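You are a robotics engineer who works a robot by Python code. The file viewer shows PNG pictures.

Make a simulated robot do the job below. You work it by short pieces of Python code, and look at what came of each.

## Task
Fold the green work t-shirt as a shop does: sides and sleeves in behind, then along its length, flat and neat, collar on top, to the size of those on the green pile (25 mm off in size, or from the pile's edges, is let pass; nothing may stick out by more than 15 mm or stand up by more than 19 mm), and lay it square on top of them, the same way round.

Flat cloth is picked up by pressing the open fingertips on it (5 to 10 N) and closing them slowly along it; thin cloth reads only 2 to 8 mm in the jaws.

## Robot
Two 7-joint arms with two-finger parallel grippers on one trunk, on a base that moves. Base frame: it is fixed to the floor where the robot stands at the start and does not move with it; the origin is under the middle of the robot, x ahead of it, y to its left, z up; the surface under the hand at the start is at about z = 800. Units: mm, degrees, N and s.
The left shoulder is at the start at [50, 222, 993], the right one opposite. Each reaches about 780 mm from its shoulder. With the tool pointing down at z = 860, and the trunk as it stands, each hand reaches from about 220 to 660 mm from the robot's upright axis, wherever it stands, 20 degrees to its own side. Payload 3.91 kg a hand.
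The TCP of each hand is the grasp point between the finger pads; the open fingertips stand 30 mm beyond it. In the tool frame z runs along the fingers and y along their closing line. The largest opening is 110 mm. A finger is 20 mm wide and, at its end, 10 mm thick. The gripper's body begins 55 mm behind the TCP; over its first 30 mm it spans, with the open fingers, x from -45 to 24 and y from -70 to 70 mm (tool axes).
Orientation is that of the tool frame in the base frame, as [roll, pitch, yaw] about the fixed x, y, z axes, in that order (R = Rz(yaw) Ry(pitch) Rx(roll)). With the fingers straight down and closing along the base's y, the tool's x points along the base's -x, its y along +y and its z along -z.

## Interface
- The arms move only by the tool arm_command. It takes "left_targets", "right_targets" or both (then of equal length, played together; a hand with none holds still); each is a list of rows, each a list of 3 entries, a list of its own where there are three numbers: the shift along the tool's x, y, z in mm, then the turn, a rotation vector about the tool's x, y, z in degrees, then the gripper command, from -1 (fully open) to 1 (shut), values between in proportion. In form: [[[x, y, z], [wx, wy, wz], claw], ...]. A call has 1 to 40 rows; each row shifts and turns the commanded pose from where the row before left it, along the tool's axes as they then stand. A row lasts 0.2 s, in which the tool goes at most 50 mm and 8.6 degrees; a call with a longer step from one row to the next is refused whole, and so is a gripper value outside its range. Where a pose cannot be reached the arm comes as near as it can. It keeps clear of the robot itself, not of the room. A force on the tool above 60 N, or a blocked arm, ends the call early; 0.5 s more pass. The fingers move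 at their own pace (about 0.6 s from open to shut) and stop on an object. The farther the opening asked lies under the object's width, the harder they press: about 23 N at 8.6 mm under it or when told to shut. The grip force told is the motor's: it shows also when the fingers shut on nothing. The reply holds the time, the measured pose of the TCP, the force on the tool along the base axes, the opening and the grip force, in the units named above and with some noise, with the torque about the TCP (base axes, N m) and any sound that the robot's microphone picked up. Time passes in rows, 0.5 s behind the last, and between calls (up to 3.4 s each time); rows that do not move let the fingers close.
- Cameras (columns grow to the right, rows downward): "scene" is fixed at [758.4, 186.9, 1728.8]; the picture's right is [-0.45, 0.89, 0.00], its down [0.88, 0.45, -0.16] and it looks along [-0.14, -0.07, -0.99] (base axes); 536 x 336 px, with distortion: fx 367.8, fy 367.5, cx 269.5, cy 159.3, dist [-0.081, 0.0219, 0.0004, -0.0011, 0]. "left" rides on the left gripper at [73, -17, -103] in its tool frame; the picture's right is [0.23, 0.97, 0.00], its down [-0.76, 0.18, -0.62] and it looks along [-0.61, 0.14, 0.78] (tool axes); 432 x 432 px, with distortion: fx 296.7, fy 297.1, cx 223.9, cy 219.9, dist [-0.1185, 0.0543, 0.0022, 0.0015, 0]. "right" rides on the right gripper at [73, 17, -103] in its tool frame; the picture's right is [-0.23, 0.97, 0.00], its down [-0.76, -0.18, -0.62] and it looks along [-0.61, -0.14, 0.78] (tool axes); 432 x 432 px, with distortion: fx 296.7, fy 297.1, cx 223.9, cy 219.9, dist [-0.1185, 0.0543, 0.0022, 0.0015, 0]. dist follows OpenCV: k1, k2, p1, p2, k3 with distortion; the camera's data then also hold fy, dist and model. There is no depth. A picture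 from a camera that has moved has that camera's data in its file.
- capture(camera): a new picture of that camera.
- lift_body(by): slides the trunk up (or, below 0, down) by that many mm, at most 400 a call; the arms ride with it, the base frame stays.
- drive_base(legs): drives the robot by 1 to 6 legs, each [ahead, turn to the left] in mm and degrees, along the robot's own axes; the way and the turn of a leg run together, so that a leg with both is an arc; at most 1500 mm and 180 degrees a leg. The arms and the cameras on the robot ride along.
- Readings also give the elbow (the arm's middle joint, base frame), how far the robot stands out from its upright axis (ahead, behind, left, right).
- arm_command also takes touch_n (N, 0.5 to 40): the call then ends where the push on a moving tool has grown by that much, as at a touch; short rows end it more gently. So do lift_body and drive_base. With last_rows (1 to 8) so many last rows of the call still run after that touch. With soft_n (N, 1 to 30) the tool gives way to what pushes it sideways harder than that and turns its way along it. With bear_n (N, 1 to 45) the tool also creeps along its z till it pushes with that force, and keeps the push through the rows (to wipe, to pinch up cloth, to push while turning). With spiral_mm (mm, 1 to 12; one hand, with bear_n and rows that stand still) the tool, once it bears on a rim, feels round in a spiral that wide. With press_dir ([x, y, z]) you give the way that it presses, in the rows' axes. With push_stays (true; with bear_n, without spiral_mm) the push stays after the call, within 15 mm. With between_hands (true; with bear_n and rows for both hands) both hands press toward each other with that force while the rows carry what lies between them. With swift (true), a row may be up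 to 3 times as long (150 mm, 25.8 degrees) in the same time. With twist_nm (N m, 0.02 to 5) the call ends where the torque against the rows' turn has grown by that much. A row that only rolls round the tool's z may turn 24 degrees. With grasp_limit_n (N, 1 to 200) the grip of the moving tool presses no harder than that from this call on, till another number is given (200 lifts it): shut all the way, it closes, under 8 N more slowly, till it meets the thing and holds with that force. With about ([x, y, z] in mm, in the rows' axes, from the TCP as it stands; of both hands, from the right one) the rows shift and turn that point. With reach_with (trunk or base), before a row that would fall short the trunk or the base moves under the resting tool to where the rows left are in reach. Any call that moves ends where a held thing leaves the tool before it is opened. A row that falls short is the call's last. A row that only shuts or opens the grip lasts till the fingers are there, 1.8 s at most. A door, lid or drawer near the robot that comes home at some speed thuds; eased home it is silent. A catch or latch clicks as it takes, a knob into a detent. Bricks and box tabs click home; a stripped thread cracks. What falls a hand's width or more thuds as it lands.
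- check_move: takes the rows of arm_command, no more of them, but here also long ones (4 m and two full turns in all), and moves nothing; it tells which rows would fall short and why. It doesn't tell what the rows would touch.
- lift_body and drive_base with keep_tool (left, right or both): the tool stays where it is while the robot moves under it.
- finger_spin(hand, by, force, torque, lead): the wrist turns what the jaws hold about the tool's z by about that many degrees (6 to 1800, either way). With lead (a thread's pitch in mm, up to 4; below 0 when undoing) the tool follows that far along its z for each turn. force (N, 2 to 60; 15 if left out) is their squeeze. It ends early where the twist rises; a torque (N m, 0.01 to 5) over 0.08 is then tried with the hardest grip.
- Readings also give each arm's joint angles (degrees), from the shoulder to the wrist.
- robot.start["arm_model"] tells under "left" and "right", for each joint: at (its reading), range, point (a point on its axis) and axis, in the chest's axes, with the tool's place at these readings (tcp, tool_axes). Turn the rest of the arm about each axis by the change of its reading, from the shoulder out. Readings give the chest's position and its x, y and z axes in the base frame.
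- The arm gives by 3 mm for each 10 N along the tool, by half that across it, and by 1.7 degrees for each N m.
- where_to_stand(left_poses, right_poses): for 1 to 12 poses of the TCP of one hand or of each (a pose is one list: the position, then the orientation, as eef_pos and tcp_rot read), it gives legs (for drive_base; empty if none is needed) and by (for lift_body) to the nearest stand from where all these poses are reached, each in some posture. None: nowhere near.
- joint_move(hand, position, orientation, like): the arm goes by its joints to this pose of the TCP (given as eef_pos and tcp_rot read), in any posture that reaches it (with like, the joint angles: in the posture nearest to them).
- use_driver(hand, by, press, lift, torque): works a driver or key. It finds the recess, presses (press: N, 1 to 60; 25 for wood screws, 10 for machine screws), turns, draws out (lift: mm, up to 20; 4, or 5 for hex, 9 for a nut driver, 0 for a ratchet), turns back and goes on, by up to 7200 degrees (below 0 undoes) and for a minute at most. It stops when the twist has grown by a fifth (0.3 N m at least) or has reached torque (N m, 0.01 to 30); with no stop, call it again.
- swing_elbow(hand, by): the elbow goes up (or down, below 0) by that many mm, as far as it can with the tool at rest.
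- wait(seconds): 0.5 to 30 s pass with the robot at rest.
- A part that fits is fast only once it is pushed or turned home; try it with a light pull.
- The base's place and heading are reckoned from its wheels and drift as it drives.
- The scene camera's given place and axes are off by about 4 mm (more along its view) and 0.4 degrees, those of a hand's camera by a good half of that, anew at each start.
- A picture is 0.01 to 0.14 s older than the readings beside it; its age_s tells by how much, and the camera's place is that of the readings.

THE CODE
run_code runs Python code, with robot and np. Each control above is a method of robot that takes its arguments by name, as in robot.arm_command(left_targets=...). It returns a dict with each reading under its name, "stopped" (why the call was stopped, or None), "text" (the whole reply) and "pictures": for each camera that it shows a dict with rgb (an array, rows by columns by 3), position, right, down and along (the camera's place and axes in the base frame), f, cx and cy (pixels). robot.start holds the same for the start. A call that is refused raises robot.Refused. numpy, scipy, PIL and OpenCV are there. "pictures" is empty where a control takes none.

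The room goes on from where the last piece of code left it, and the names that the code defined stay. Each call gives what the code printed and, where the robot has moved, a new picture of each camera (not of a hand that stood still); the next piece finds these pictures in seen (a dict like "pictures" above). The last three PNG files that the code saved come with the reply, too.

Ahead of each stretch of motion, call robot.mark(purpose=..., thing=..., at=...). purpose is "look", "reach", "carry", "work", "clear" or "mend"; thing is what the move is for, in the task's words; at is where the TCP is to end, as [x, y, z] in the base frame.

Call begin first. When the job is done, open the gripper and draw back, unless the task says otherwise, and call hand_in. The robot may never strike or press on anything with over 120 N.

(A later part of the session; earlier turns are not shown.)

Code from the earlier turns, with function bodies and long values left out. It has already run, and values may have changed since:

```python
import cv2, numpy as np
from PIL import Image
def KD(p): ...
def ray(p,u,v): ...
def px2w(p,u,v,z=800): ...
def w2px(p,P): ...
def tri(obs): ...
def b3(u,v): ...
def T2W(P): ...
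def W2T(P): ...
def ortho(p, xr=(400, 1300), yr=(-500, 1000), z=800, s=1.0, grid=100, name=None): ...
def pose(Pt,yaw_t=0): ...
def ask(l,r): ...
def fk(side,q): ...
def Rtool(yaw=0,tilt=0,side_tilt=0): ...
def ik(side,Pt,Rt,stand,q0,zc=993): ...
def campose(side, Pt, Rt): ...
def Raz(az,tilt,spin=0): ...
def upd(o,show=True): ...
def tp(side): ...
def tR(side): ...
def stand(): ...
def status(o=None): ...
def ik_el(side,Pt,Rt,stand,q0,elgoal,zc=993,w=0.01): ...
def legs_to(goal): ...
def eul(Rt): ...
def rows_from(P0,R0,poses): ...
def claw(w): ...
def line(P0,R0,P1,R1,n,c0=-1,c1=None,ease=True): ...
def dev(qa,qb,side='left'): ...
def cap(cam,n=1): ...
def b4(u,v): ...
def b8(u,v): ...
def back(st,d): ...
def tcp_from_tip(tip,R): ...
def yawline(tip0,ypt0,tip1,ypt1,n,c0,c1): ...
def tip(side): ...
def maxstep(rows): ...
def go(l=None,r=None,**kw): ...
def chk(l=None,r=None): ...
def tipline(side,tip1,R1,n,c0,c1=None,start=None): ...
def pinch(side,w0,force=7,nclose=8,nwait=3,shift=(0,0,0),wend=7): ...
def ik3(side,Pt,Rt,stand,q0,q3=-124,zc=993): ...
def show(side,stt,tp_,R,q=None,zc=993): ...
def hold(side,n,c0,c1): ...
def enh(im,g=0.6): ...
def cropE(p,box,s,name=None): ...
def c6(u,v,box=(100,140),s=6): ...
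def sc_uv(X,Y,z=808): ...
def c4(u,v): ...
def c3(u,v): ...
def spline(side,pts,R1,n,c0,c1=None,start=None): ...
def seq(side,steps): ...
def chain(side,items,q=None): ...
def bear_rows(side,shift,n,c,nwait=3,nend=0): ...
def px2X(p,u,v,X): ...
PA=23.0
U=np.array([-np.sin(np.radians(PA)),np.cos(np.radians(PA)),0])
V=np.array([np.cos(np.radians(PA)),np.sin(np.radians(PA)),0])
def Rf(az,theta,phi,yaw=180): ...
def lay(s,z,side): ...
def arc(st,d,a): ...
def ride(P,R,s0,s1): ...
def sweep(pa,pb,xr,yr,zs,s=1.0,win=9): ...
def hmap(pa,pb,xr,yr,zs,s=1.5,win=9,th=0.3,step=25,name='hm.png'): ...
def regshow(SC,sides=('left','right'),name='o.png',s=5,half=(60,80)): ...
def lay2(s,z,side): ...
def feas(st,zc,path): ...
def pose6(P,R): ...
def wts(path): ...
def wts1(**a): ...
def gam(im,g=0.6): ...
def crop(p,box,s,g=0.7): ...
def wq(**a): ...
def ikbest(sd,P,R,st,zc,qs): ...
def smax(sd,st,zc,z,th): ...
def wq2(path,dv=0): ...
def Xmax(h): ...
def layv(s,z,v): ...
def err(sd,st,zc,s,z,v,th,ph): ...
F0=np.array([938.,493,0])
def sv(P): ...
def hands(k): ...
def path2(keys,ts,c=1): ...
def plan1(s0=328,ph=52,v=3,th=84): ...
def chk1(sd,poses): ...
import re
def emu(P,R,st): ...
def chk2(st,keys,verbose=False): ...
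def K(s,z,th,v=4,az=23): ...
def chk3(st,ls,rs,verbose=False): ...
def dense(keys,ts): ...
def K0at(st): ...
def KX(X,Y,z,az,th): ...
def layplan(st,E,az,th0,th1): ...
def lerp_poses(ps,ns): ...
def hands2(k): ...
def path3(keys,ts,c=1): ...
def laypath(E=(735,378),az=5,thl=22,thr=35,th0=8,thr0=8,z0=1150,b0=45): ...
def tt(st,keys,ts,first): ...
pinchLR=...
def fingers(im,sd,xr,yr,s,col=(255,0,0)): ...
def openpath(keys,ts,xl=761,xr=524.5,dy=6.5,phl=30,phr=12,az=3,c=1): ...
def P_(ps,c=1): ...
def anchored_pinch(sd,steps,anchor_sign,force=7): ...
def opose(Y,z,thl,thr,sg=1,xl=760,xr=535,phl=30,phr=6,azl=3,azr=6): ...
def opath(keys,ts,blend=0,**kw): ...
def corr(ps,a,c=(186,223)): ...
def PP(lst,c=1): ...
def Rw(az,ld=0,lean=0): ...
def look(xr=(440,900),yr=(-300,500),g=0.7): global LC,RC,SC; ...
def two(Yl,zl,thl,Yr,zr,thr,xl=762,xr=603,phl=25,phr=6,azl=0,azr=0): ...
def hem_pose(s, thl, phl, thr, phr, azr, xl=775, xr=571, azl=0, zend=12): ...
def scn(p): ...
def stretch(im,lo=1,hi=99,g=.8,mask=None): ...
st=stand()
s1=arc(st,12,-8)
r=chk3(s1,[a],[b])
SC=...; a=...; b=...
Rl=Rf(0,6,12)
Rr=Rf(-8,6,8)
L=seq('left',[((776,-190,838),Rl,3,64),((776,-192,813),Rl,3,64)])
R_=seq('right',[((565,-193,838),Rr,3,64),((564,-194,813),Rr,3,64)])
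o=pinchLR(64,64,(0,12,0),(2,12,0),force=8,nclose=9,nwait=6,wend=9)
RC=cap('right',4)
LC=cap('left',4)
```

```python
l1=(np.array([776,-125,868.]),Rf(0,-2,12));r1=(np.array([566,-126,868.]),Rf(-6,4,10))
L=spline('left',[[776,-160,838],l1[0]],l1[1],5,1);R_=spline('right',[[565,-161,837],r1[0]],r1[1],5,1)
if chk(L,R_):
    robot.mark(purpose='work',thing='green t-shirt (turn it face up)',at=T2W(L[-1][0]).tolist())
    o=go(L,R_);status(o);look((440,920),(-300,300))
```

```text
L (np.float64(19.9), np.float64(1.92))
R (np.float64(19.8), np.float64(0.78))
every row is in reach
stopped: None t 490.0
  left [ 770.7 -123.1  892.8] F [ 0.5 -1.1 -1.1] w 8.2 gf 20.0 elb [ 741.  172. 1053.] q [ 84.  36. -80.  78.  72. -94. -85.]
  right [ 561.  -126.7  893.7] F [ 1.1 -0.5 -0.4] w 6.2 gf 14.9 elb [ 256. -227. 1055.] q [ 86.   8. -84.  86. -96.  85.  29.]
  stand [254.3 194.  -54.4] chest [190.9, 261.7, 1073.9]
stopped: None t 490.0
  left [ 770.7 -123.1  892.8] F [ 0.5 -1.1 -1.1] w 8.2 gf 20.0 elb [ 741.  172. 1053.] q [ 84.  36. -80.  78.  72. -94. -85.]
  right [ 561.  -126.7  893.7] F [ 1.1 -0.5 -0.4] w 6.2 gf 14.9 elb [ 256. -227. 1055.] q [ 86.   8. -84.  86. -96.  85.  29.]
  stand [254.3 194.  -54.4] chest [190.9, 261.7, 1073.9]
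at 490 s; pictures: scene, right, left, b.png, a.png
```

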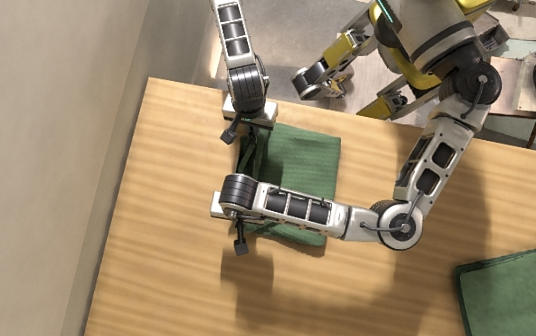

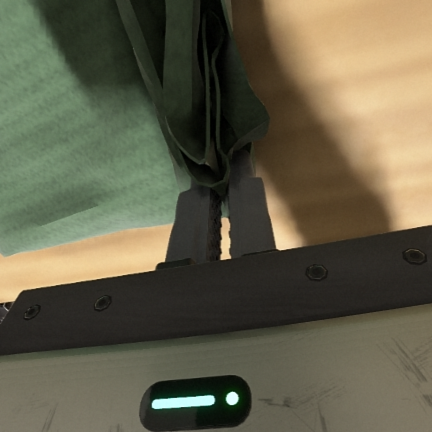

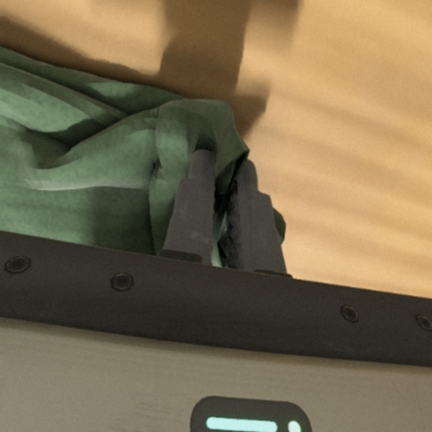

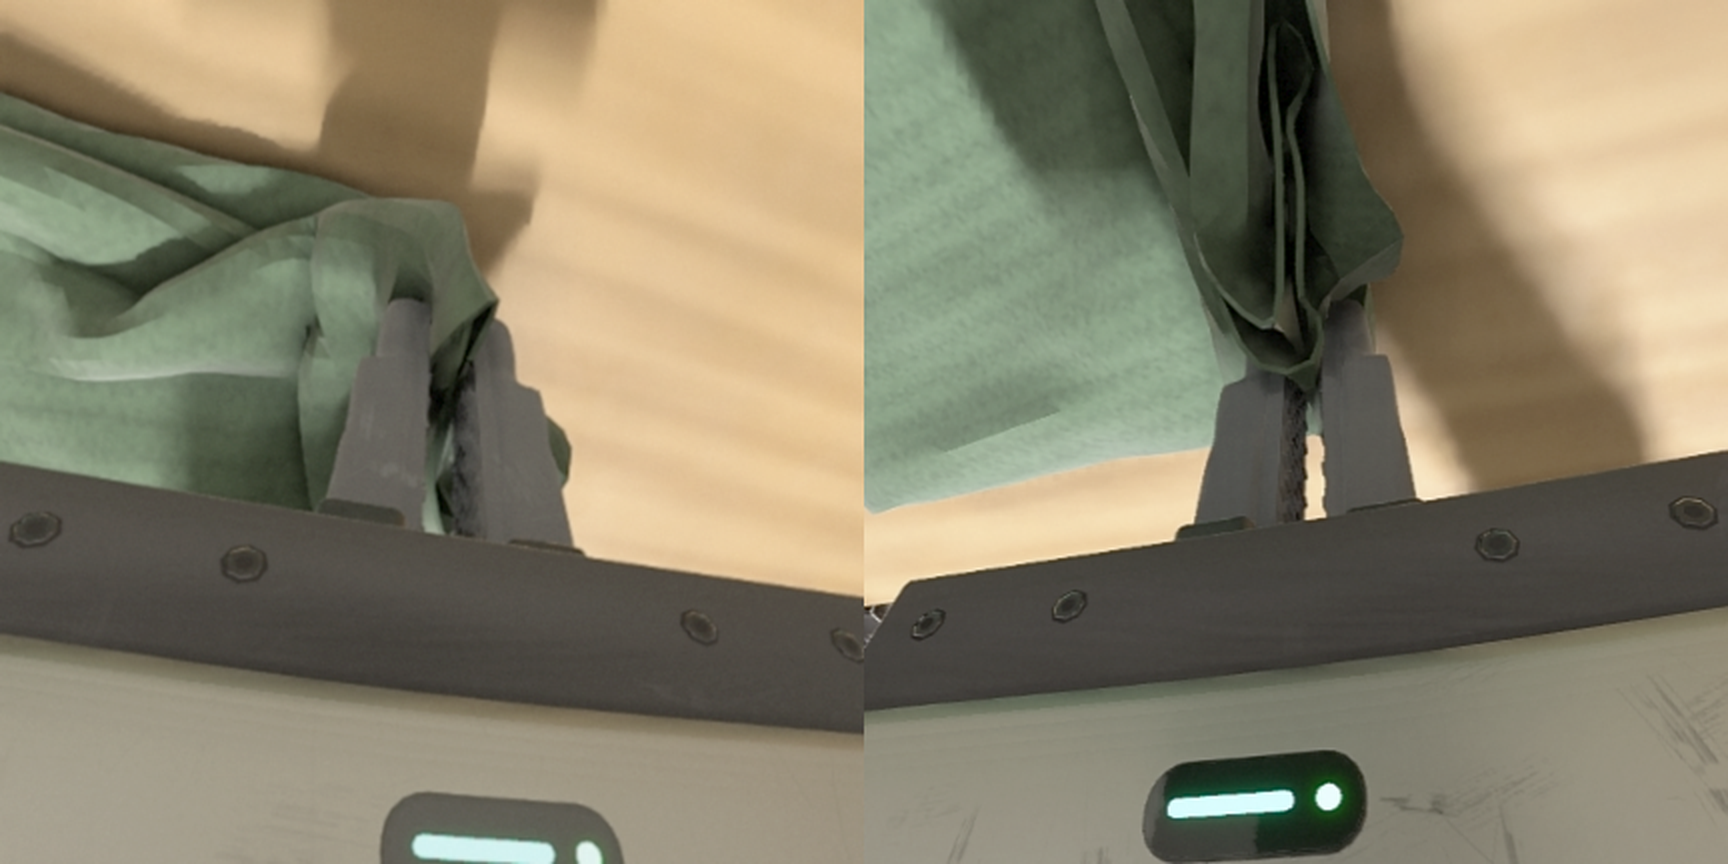

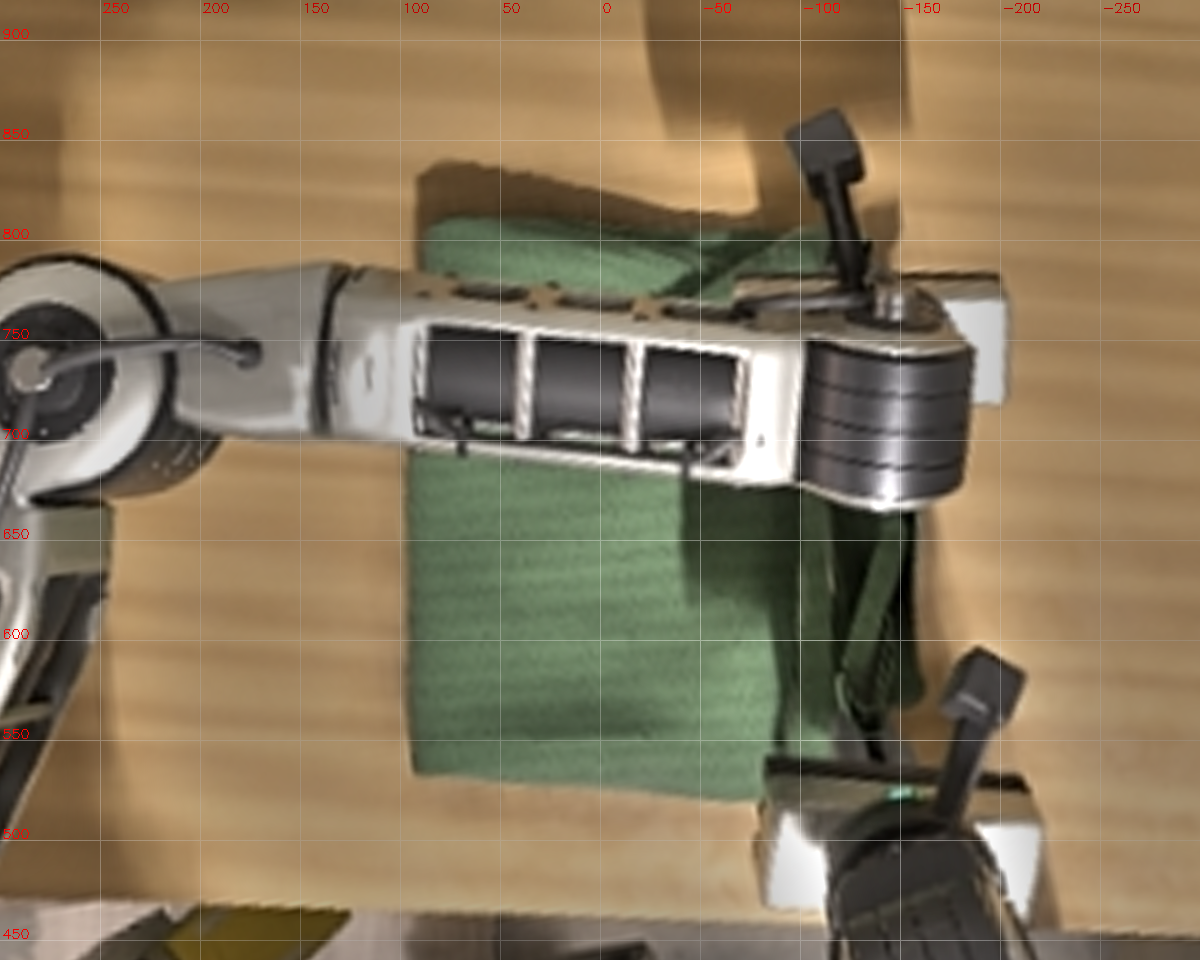

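```python
st=stand()
l2=(np.array([768,215,978.]),Rf(0,-8,14));r2=(np.array([558,215,978.]),Rf(6,8,10))
n=12
L=spline('left',[[775,-40,928],[772,90,950],l2[0]],l2[1],n,1);R_=spline('right',[[565,-40,928],[562,90,950],r2[0]],r2[1],n,1)
chk(L,R_)
for s1 in[(254,194,-8),(254,194,0),(254,194,8),(270,190,4),(290,200,4),(304,210,0)]:
    out=[]
    for Y,z,thl,thr in((215,978,-8,8),(300,900,-15,0),(375,818,-20,-10),(375,818,-30,-20),(375,818,-40,-30),(440,815,0,0)):
        r=chk3(s1,[(np.array([765,Y,z]),Rf(0,thl,14))],[(np.array([555,Y,z]),Rf(6,thr,10))]);out.append((Y,thr,''.join(k+v[2][:-2] for k,v in r.items() if v)))
    print(s1,out)
```

```text
L (np.float64(37.6), np.float64(0.61))
R (np.float64(37.0), np.float64(1.24))
right hand would fall short: row 11, 12 (row 11: the arm would meet the robot's body; short by 18.0 mm and 1.0 degrees; no clear posture reaches the last pose from here; with reach_with the robot looks for a place from which the rows are in reach)
(254, 194, -8) [(215, 8, ''), (300, 0, ''), (375, -10, 'r50'), (375, -20, 'r76'), (375, -30, 'r97'), (440, 0, 'r83')]
(254, 194, 0) [(215, 8, ''), (300, 0, ''), (375, -10, 'r12'), (375, -20, 'r41'), (375, -30, 'r63'), (440, 0, 'r40')]
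(254, 194, 8) [(215, 8, ''), (300, 0, ''), (375, -10, ''), (375, -20, 'r6'), (375, -30, 'r30'), (440, 0, '')]
(270, 190, 4) [(215, 8, ''), (300, 0, ''), (375, -10, ''), (375, -20, 'r30'), (375, -30, 'r54'), (440, 0, 'r26')]
(290, 200, 4) [(215, 8, ''), (300, 0, ''), (375, -10, ''), (375, -20, 'r28'), (375, -30, 'r52'), (440, 0, 'r22')]
(304, 210, 0) [(215, 8, ''), (300, 0, ''), (375, -10, 'r10'), (375, -20, 'r41'), (375, -30, 'r66'), (440, 0, 'r36')]
at 492 s; pictures: scene
```

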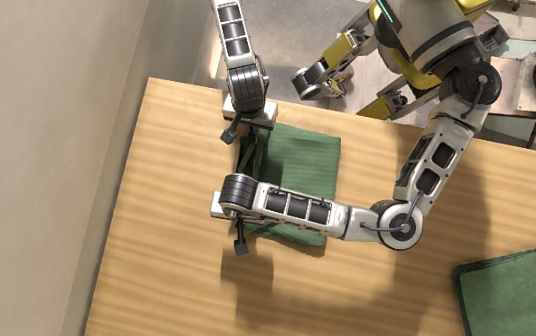

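```python
l2=(np.array([771,158,962.]),Rf(0,-12,14));r2=(np.array([561,158,962.]),Rf(4,10,8))
n=10
L=spline('left',[[775,-45,926],[773,60,946],l2[0]],l2[1],n,1);R_=spline('right',[[565,-45,926],[563,60,946],r2[0]],r2[1],n,1)
for h in(-40,-20,0,10): print(h,chk3((254,194,h),[l2],[r2]))
if chk(L,R_):
    robot.mark(purpose='work',thing='green t-shirt (turn it face up)',at=T2W(L[-1][0]).tolist())
    o=go(L,R_);status(o);look((440,920),(-200,500))
```

```text
-40 {'l': None, 'r': None}
-20 {'l': None, 'r': None}
0 {'l': None, 'r': None}
10 {'l': None, 'r': None}
L (np.float64(37.9), np.float64(1.19))
R (np.float64(36.8), np.float64(1.41))
every row is in reach
stopped: None t 494.8
  left [764.5 163.6 990.1] F [-0.  -1.9 -1.4] w 8.2 gf 20.1 elb [ 696.  476. 1083.] q [ 88.  98. -66. 130.  91. -94. -92.]
  right [558.1 152.4 991.2] F [1.5 0.2 0.9] w 6.2 gf 15.1 elb [ 366. -108. 1113.] q [ 97. -23. -75.  88. -85.  90.  54.]
  stand [254.3 194.  -54.4] chest [191.0, 261.6, 1073.8]
stopped: None t 494.8
  left [764.5 163.6 990.1] F [-0.  -1.9 -1.4] w 8.2 gf 20.1 elb [ 696.  476. 1083.] q [ 88.  98. -66. 130.  91. -94. -92.]
  right [558.1 152.4 991.2] F [1.5 0.2 0.9] w 6.2 gf 15.1 elb [ 366. -108. 1113.] q [ 97. -23. -75.  88. -85.  90.  54.]
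  stand [254.3 194.  -54.4] chest [191.0, 261.6, 1073.8]
at 495 s; pictures: scene, right, left, b.png, a.png
```

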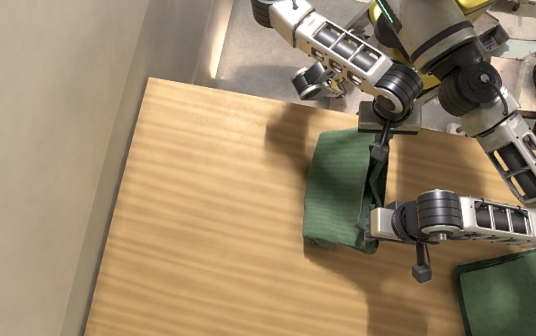

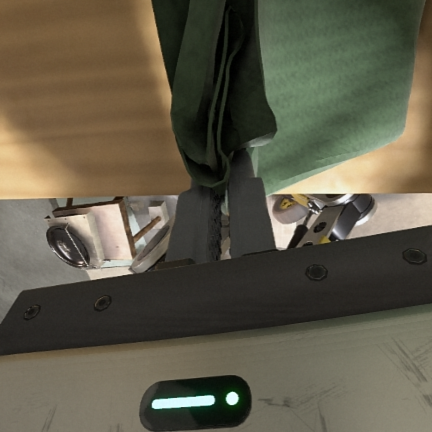

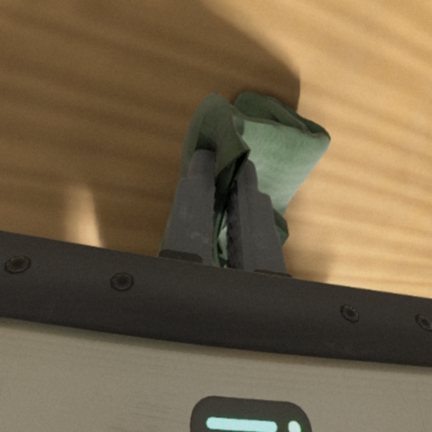

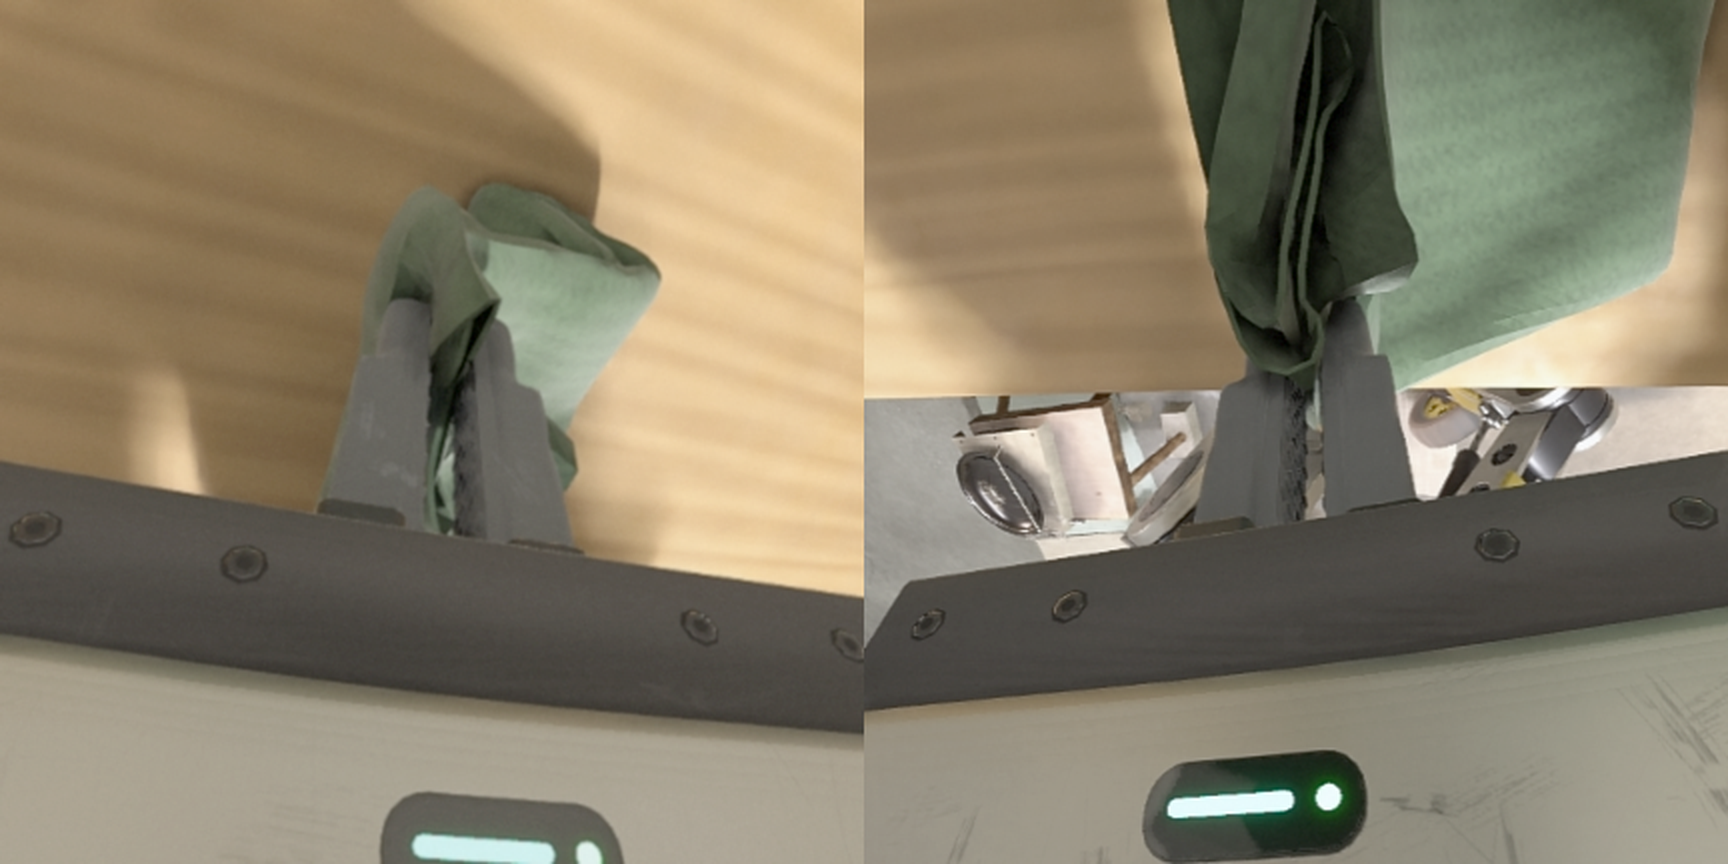

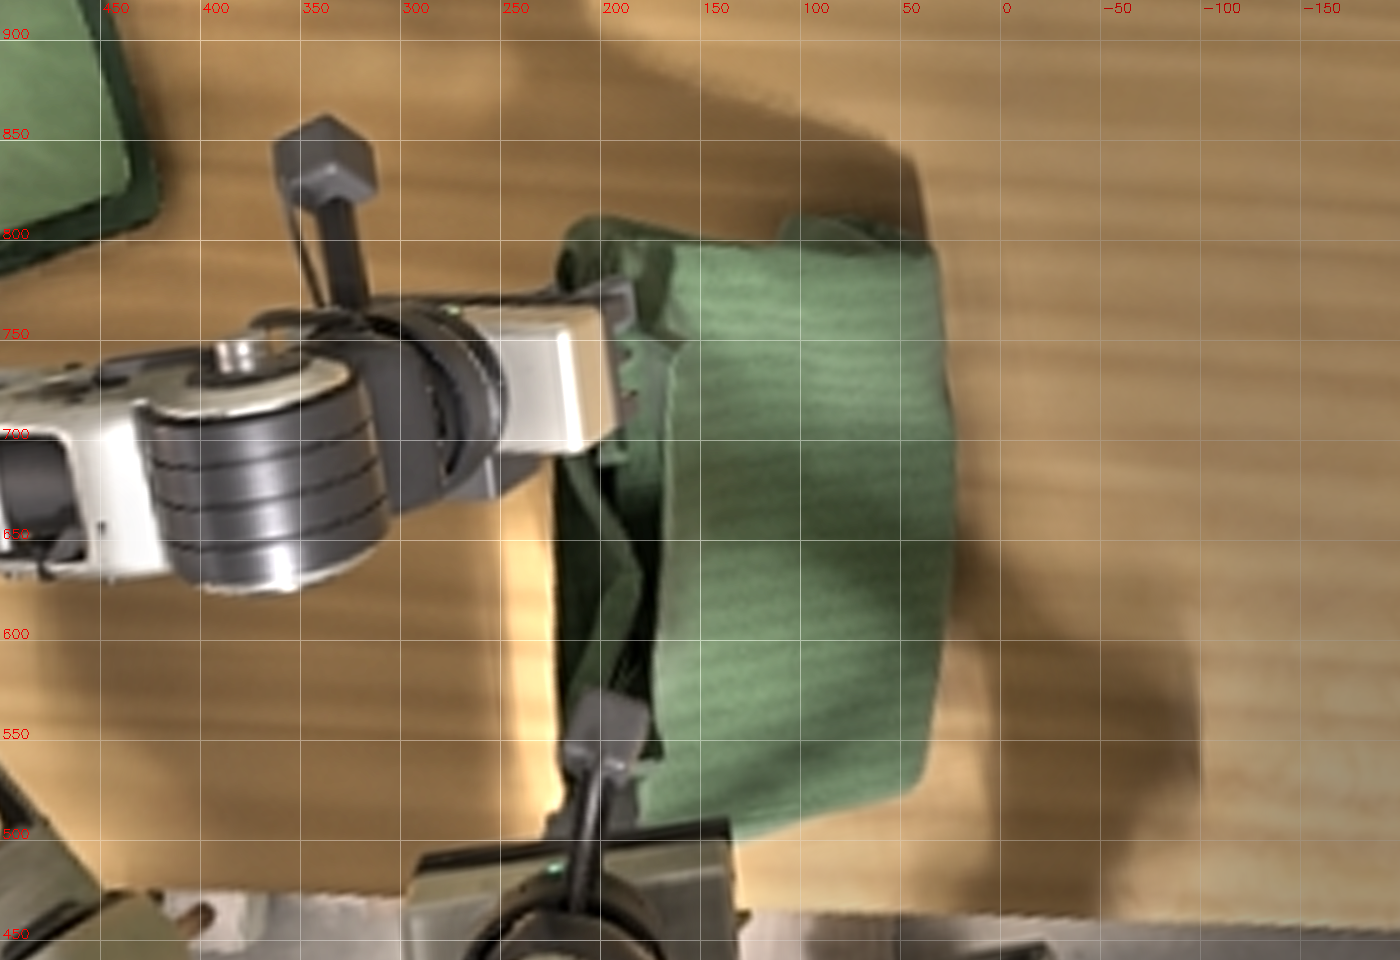

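```python
print(F0,U,V,PA)
Dd=np.array([np.cos(np.radians(72)),np.sin(np.radians(72)),0])
def dpose(d,z,thl,phl,thr,phr,pa=23):
    return (layv(279,z,110)-d*Dd,Rf(pa,thl,phl)),(layv(279,z,-101)-d*Dd,Rf(pa,thr,phr))
for s1 in[(330,217,8),(315,217,16),(298,217,24),(285,217,32)]:
  for d in(250,190,130,70,0):
    out=[]
    for thl,phl,thr,phr in((0,25,0,10),(10,35,20,25),(20,45,40,35)):
        a,b=dpose(d,860,thl,phl,thr,phr);r=chk3(s1,[a],[b]);out.append(''.join(k+v[2][:-2]+v[1][4:9] for k,v in r.items() if v) or 'ok')
    print(s1,d,out)
```

```text
[938. 493.   0.] [-0.39073113  0.92050485  0.        ] [0.92050485 0.39073113 0.        ] 23.0
(330, 217, 8) 250 ['ok', 'ok', 'ok']
(330, 217, 8) 190 ['r122t 2 a', 'ok', 'ok']
(330, 217, 8) 130 ['r193t 2 a', 'r61t 2 a', 'ok']
(330, 217, 8) 70 ['r250t 2 a', 'r191t 2 a', 'r50t 2 a']
(330, 217, 8) 0 ['l9t 7 ar311t 2 a', 'r280t 2 a', 'r207t 2 a']
(315, 217, 16) 250 ['ok', 'ok', 'ok']
(315, 217, 16) 190 ['r5t 2 a', 'ok', 'ok']
(315, 217, 16) 130 ['r145t 2 a', 'ok', 'ok']
(315, 217, 16) 70 ['l14arm wr234t 2 a', 'r82t 2 a', 'ok']
(315, 217, 16) 0 ['l63arm wr312t 2 a', 'l31arm wr228t 2 a', 'r95t 2 a']
(298, 217, 24) 250 ['ok', 'ok', 'ok']
(298, 217, 24) 190 ['ok', 'ok', 'ok']
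(298, 217, 24) 130 ['l20arm wr37t 2 a', 'ok', 'ok']
(298, 217, 24) 70 ['l65arm wr157t 2 a', 'l12arm i', 'ok']
(298, 217, 24) 0 ['l119arm wr271t 2 a', 'l78arm wr124t 2 a', 'l31arm ir8t 2 a']
(285, 217, 32) 250 ['ok', 'ok', 'ok']
(285, 217, 32) 190 ['l29arm wr9arm w', 'ok', 'ok']
(285, 217, 32) 130 ['l70arm wr44arm w', 'l19arm i', 'ok']
(285, 217, 32) 70 ['l111arm wr77arm w', 'l61arm w', 'l38arm w']
(285, 217, 32) 0 ['l152arm wr189t 2 a', 'l114arm ir37t 2 a', 'l91arm w']
at 496 s; pictures: scene
```

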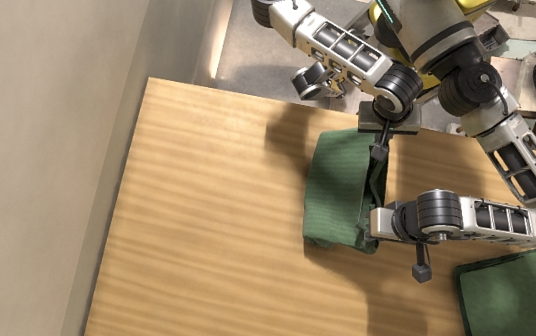

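```python
import time
def chk1(st,side,p,R,dz=0):
    a,A=emu(np.array(p)-[0,0,dz],R,st)
    t=robot.check_move(**{side+'_targets':rows_from(tp(side),tR(side),[(tcp_from_tip(a,A),A,1)])})['text']
    if t.startswith('every row is in reach'): return 0,''
    m=re.search(r'\(row \d+: ([^;]*); short by ([\d.]+)',t);return float(m.group(2)),m.group(1)[:28]
t0=time.time()
def both(s1,a,b,dz=0):
    a=(a[0]-[0,0,dz],a[1]);b=(b[0]-[0,0,dz],b[1])
    r=chk3(s1,[a],[b]);return ' '.join(k+v[2][:-2]+'('+v[1][4:16]+')' for k,v in r.items() if v) or 'ok'
for h in(16,20,24):
  s1=(Xmax(h)-5,219,h)
  for dz in(0,-70):
    for ln in(45,50,55,60):
        a=(layv(279,865,110),Rw(23,35,ln));b=(layv(279,865,-101),Rw(23,72,ln))
        print(np.round(s1),dz,ln,both(s1,a,b,dz))
print(time.time()-t0)
```

```text
[313. 219.  16.] 0 45 r125(t 2 at its e)
[313. 219.  16.] 0 50 r93(t 2 at its e)
[313. 219.  16.] 0 55 r65(t 2 at its e)
[313. 219.  16.] 0 60 r43(t 2 at its e)
[313. 219.  16.] -70 45 r122(t 2 at its e)
[313. 219.  16.] -70 50 r90(t 2 at its e)
[313. 219.  16.] -70 55 r60(t 2 at its e)
[313. 219.  16.] -70 60 r35(t 2 at its e)
[304. 219.  20.] 0 45 l19(arm would me) r70(t 2 at its e)
[304. 219.  20.] 0 50 r44(t 2 at its e)
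[304. 219.  20.] 0 55 r20(t 2 at its e)
[304. 219.  20.] 0 60 r5(t 2 at its e)
[304. 219.  20.] -70 45 l23(arm would me) r69(t 2 at its e)
[304. 219.  20.] -70 50 r39(t 2 at its e)
[304. 219.  20.] -70 55 r14(t 2 at its e)
[304. 219.  20.] -70 60 ok
[296. 219.  24.] 0 45 l42(arm would me) r26(t 2 at its e)
[296. 219.  24.] 0 50 l33(arm would me) r3(t 2 at its e)
[296. 219.  24.] 0 55 l30(arm would me)
[296. 219.  24.] 0 60 ok
[296. 219.  24.] -70 45 l54(arm would me) r30(arm would me)
[296. 219.  24.] -70 50 l47(arm would me) r29(arm would me)
[296. 219.  24.] -70 55 l14(arm would me) r11(arm would me)
[296. 219.  24.] -70 60 l14(arm would me) r11(arm would me)
8.379698038101196
at 496 s; pictures: scene
```

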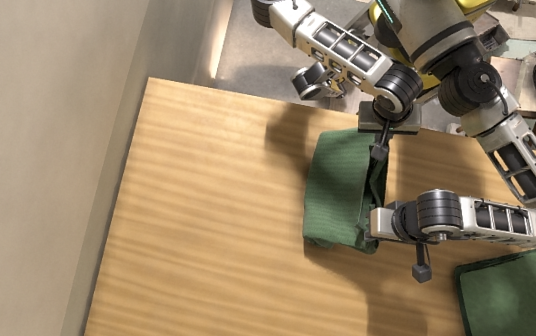

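```python
cur_l=(tip('left'),tR('left'));cur_r=(tip('right'),tR('right'))
print('present grips')
for s1 in[(254,194,8),(254,194,16),(280,207,10),(280,207,20),(300,215,6),(300,215,13),(315,219,13),(304,219,20)]:
    print(s1,both(s1,cur_l,cur_r))
print('laying line')
for h in(8,12,16,20,22):
  s1=(Xmax(h)-5,219,h);out=[]
  for s,z in((0,1120),(70,1050),(140,985),(210,920),(279,862)):
    best=None
    for ln in(35,42,49,56,62):
        f=s/279
        a=(layv(s,z,110),Rw(23,12+23*f,ln));b=(layv(s,z,-101),Rw(28+12*f,50+30*f,ln))
        r=both(s1,a,b)
        if r=='ok': best=ln;break
    out.append((s,best if best else r))
  print(np.round(s1),out)
```

```text
present grips
(254, 194, 8) ok
(254, 194, 16) ok
(280, 207, 10) ok
(280, 207, 20) r64(t 4 at its e)
(300, 215, 6) ok
(300, 215, 13) r39(t 4 at its e)
(315, 219, 13) r58(t 4 at its e)
(304, 219, 20) r95(t 4 at its e)
laying line
[333. 219.   8.] [(0, 42), (70, 35), (140, 42), (210, 62), (279, 'r133(t 2 at its e)')]
[323. 219.  12.] [(0, 49), (70, 42), (140, 35), (210, 56), (279, 'r79(t 2 at its e)')]
[313. 219.  16.] [(0, 62), (70, 49), (140, 42), (210, 49), (279, 'r35(t 2 at its e)')]
[304. 219.  20.] [(0, 'l14(arm is stret)'), (70, 56), (140, 49), (210, 49), (279, 62)]
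[300. 219.  22.] [(0, 'l30(arm is stret)'), (70, 62), (140, 56), (210, 49), (279, 56)]
at 496 s; pictures: scene
```

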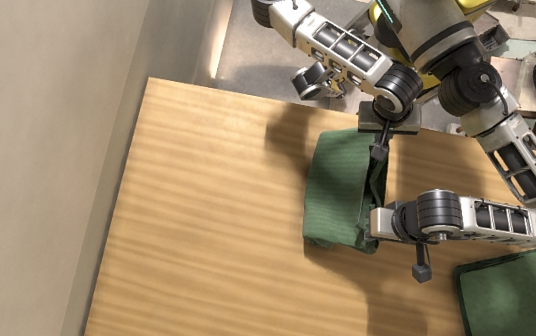

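```python
legs=[[-28,20],[0,36],[64,0]]
s=stand();ok=True
for d,a in legs:
    for fr in(0.5,1):
        s1=arc(s,d*fr,a*fr);r=both(s1,cur_l,cur_r);print(np.round(s1,1),round(Xmax(s1[2])),r);ok&=(r=='ok')
    s=s1
if ok:
    robot.mark(purpose='carry',thing='green t-shirt',at=T2W(tp('left')).tolist())
    o=upd(robot.drive_base(legs=legs,keep_tool='both'));status(o);look((440,1000),(-100,650))
```

```text
[245.2 204.6 -44.4] 272 ok
[234.4 213.4 -34.4] 284 ok
[234.4 213.4 -16.4] 317 ok
[234.4 213.4   1.6] 355 ok
[266.4 214.3   1.6] 355 ok
[298.4 215.2   1.6] 355 ok
stopped: None t 506.4
  left [764.6 182.7 990.2] F [ 0.5  1.8 -0.5] w 8.2 gf 20.2 elb [ 631.  484. 1098.] q [  94.    8.  -76.   86.   82.  -90. -102.]
  right [559.4 163.5 991.1] F [-0.  -0.8  1.8] w 6.2 gf 15.8 elb [ 623. -137. 1105.] q [ 96.  35. -67. 140. -77.  95. 105.]
  stand [298.3 220.3   3.2] chest [225.9, 296.3, 1072.9]
stopped: None t 506.4
  left [764.6 182.7 990.2] F [ 0.5  1.8 -0.5] w 8.2 gf 20.2 elb [ 631.  484. 1098.] q [  94.    8.  -76.   86.   82.  -90. -102.]
  right [559.4 163.5 991.1] F [-0.  -0.8  1.8] w 6.2 gf 15.8 elb [ 623. -137. 1105.] q [ 96.  35. -67. 140. -77.  95. 105.]
  stand [298.3 220.3   3.2] chest [225.9, 296.3, 1072.9]
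at 507 s; pictures: scene, right, left, b.png, a.png
```

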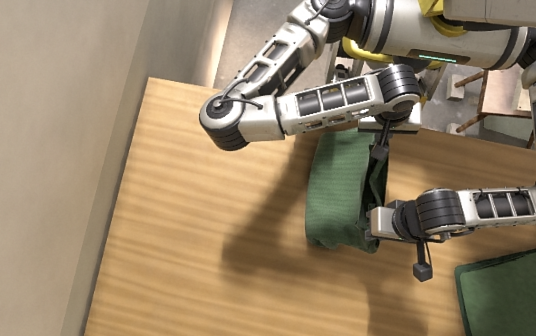

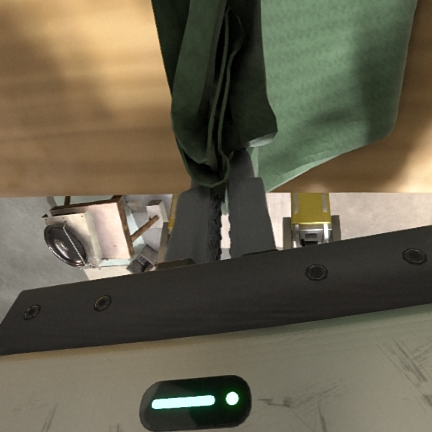

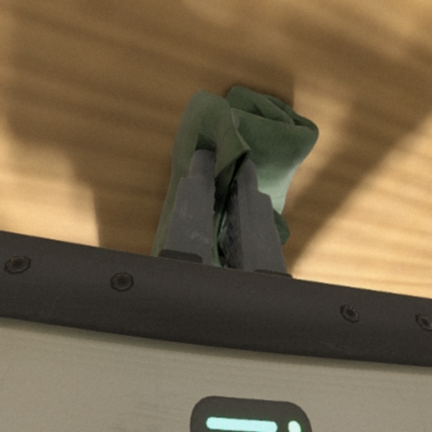

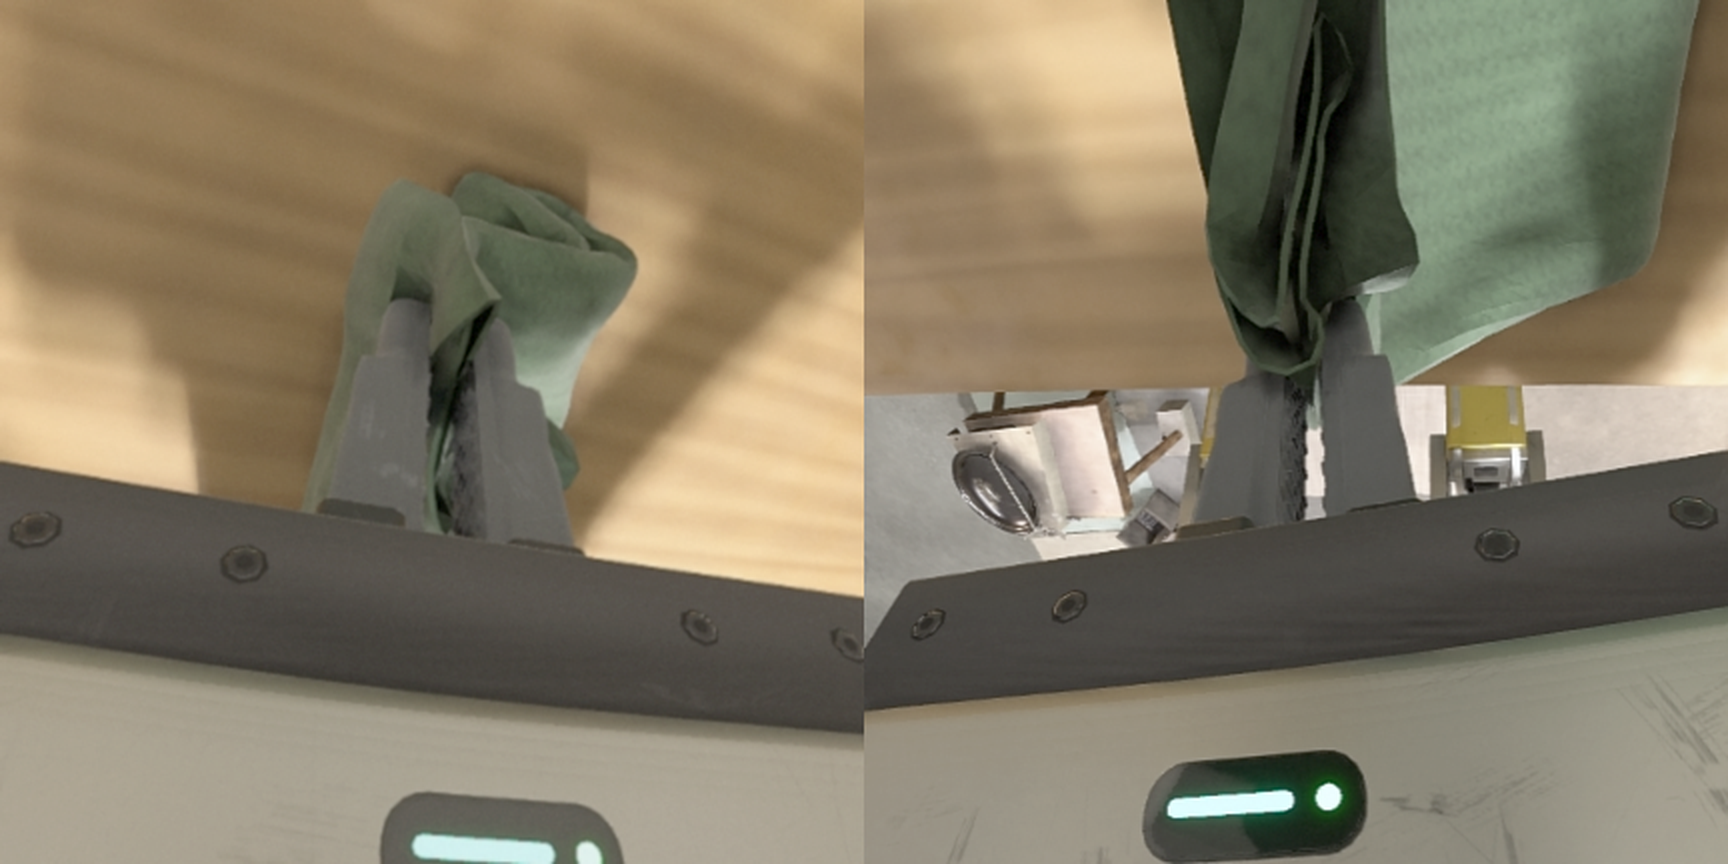

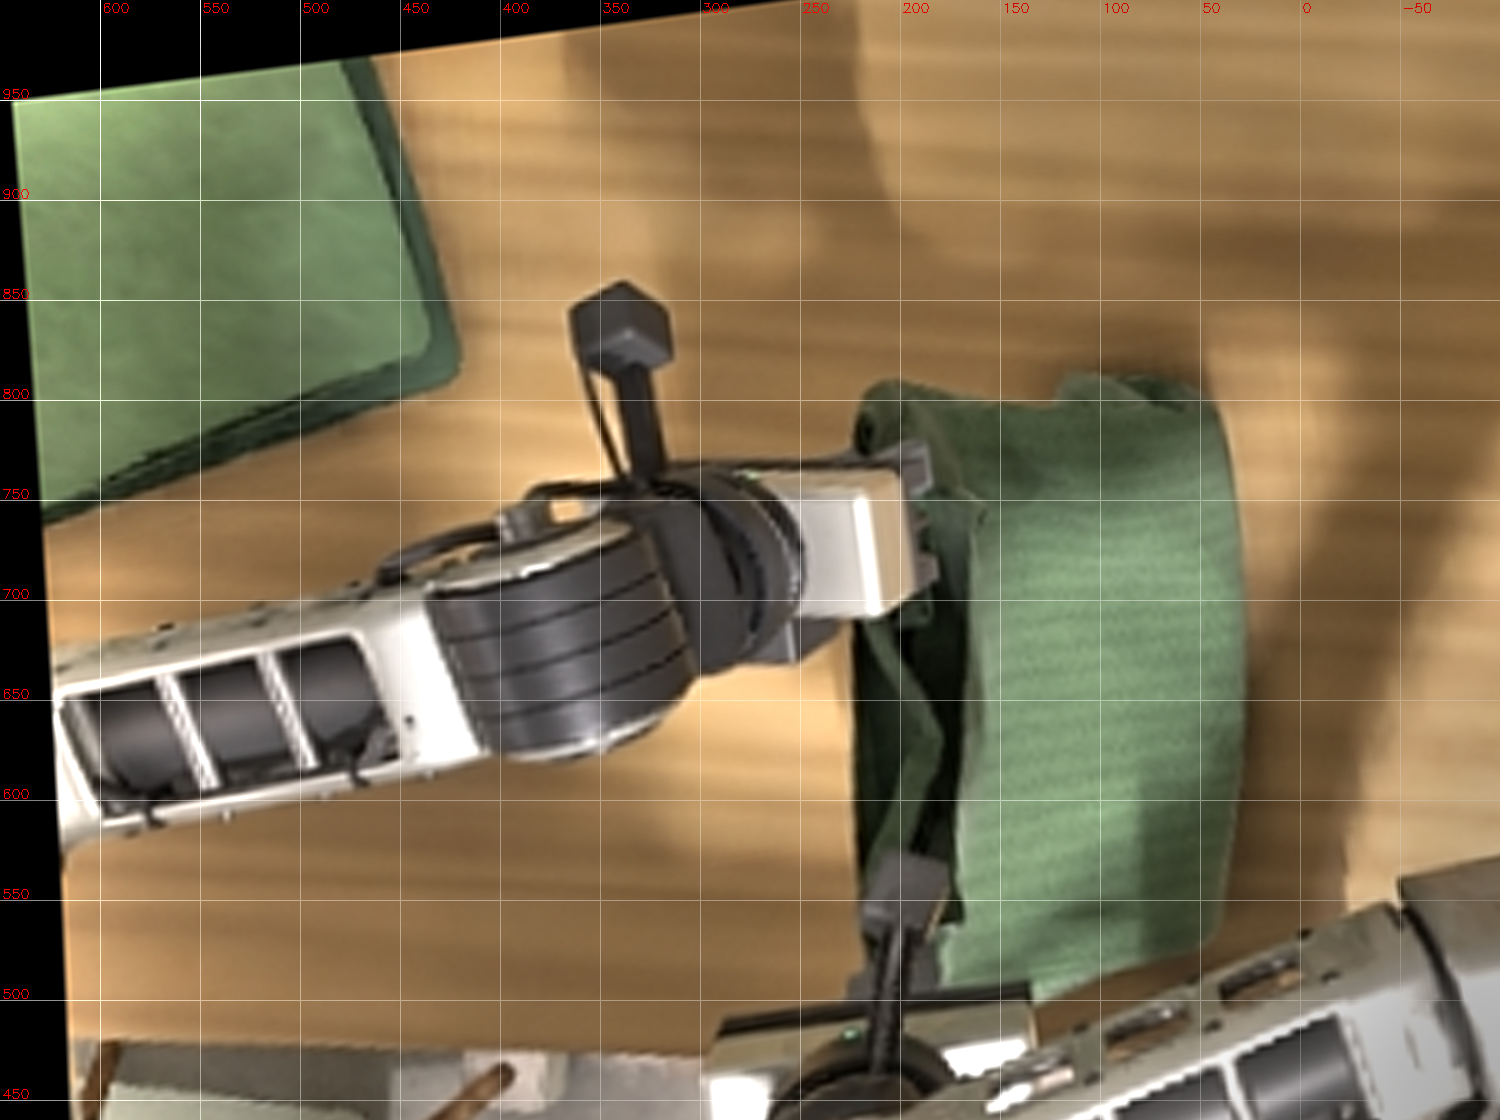

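```python
ROT=0.45;OFF=np.array([-5.,-8.,0])
regshow(SC)
Image.fromarray(enh(ortho(scn(SC),(720,1000),(400,680),z=826,s=3,grid=20),.7)).save('a.png')
a=ortho(scn(SC),(420,720),(-50,450),z=800,s=1.7,grid=50);b=ortho(RC,(420,720),(-50,450),z=800,s=1.7,grid=50)
Image.fromarray(np.hstack([enh(a,.7),enh(b,.7)])).save('b.png')
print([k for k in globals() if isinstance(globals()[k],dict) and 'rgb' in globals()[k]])
```

```text
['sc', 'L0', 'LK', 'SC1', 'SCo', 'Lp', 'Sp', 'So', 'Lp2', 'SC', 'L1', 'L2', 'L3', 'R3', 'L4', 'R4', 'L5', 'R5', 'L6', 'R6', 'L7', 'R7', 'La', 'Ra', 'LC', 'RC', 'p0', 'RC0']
at 507 s; pictures: o.png, a.png, b.png
```

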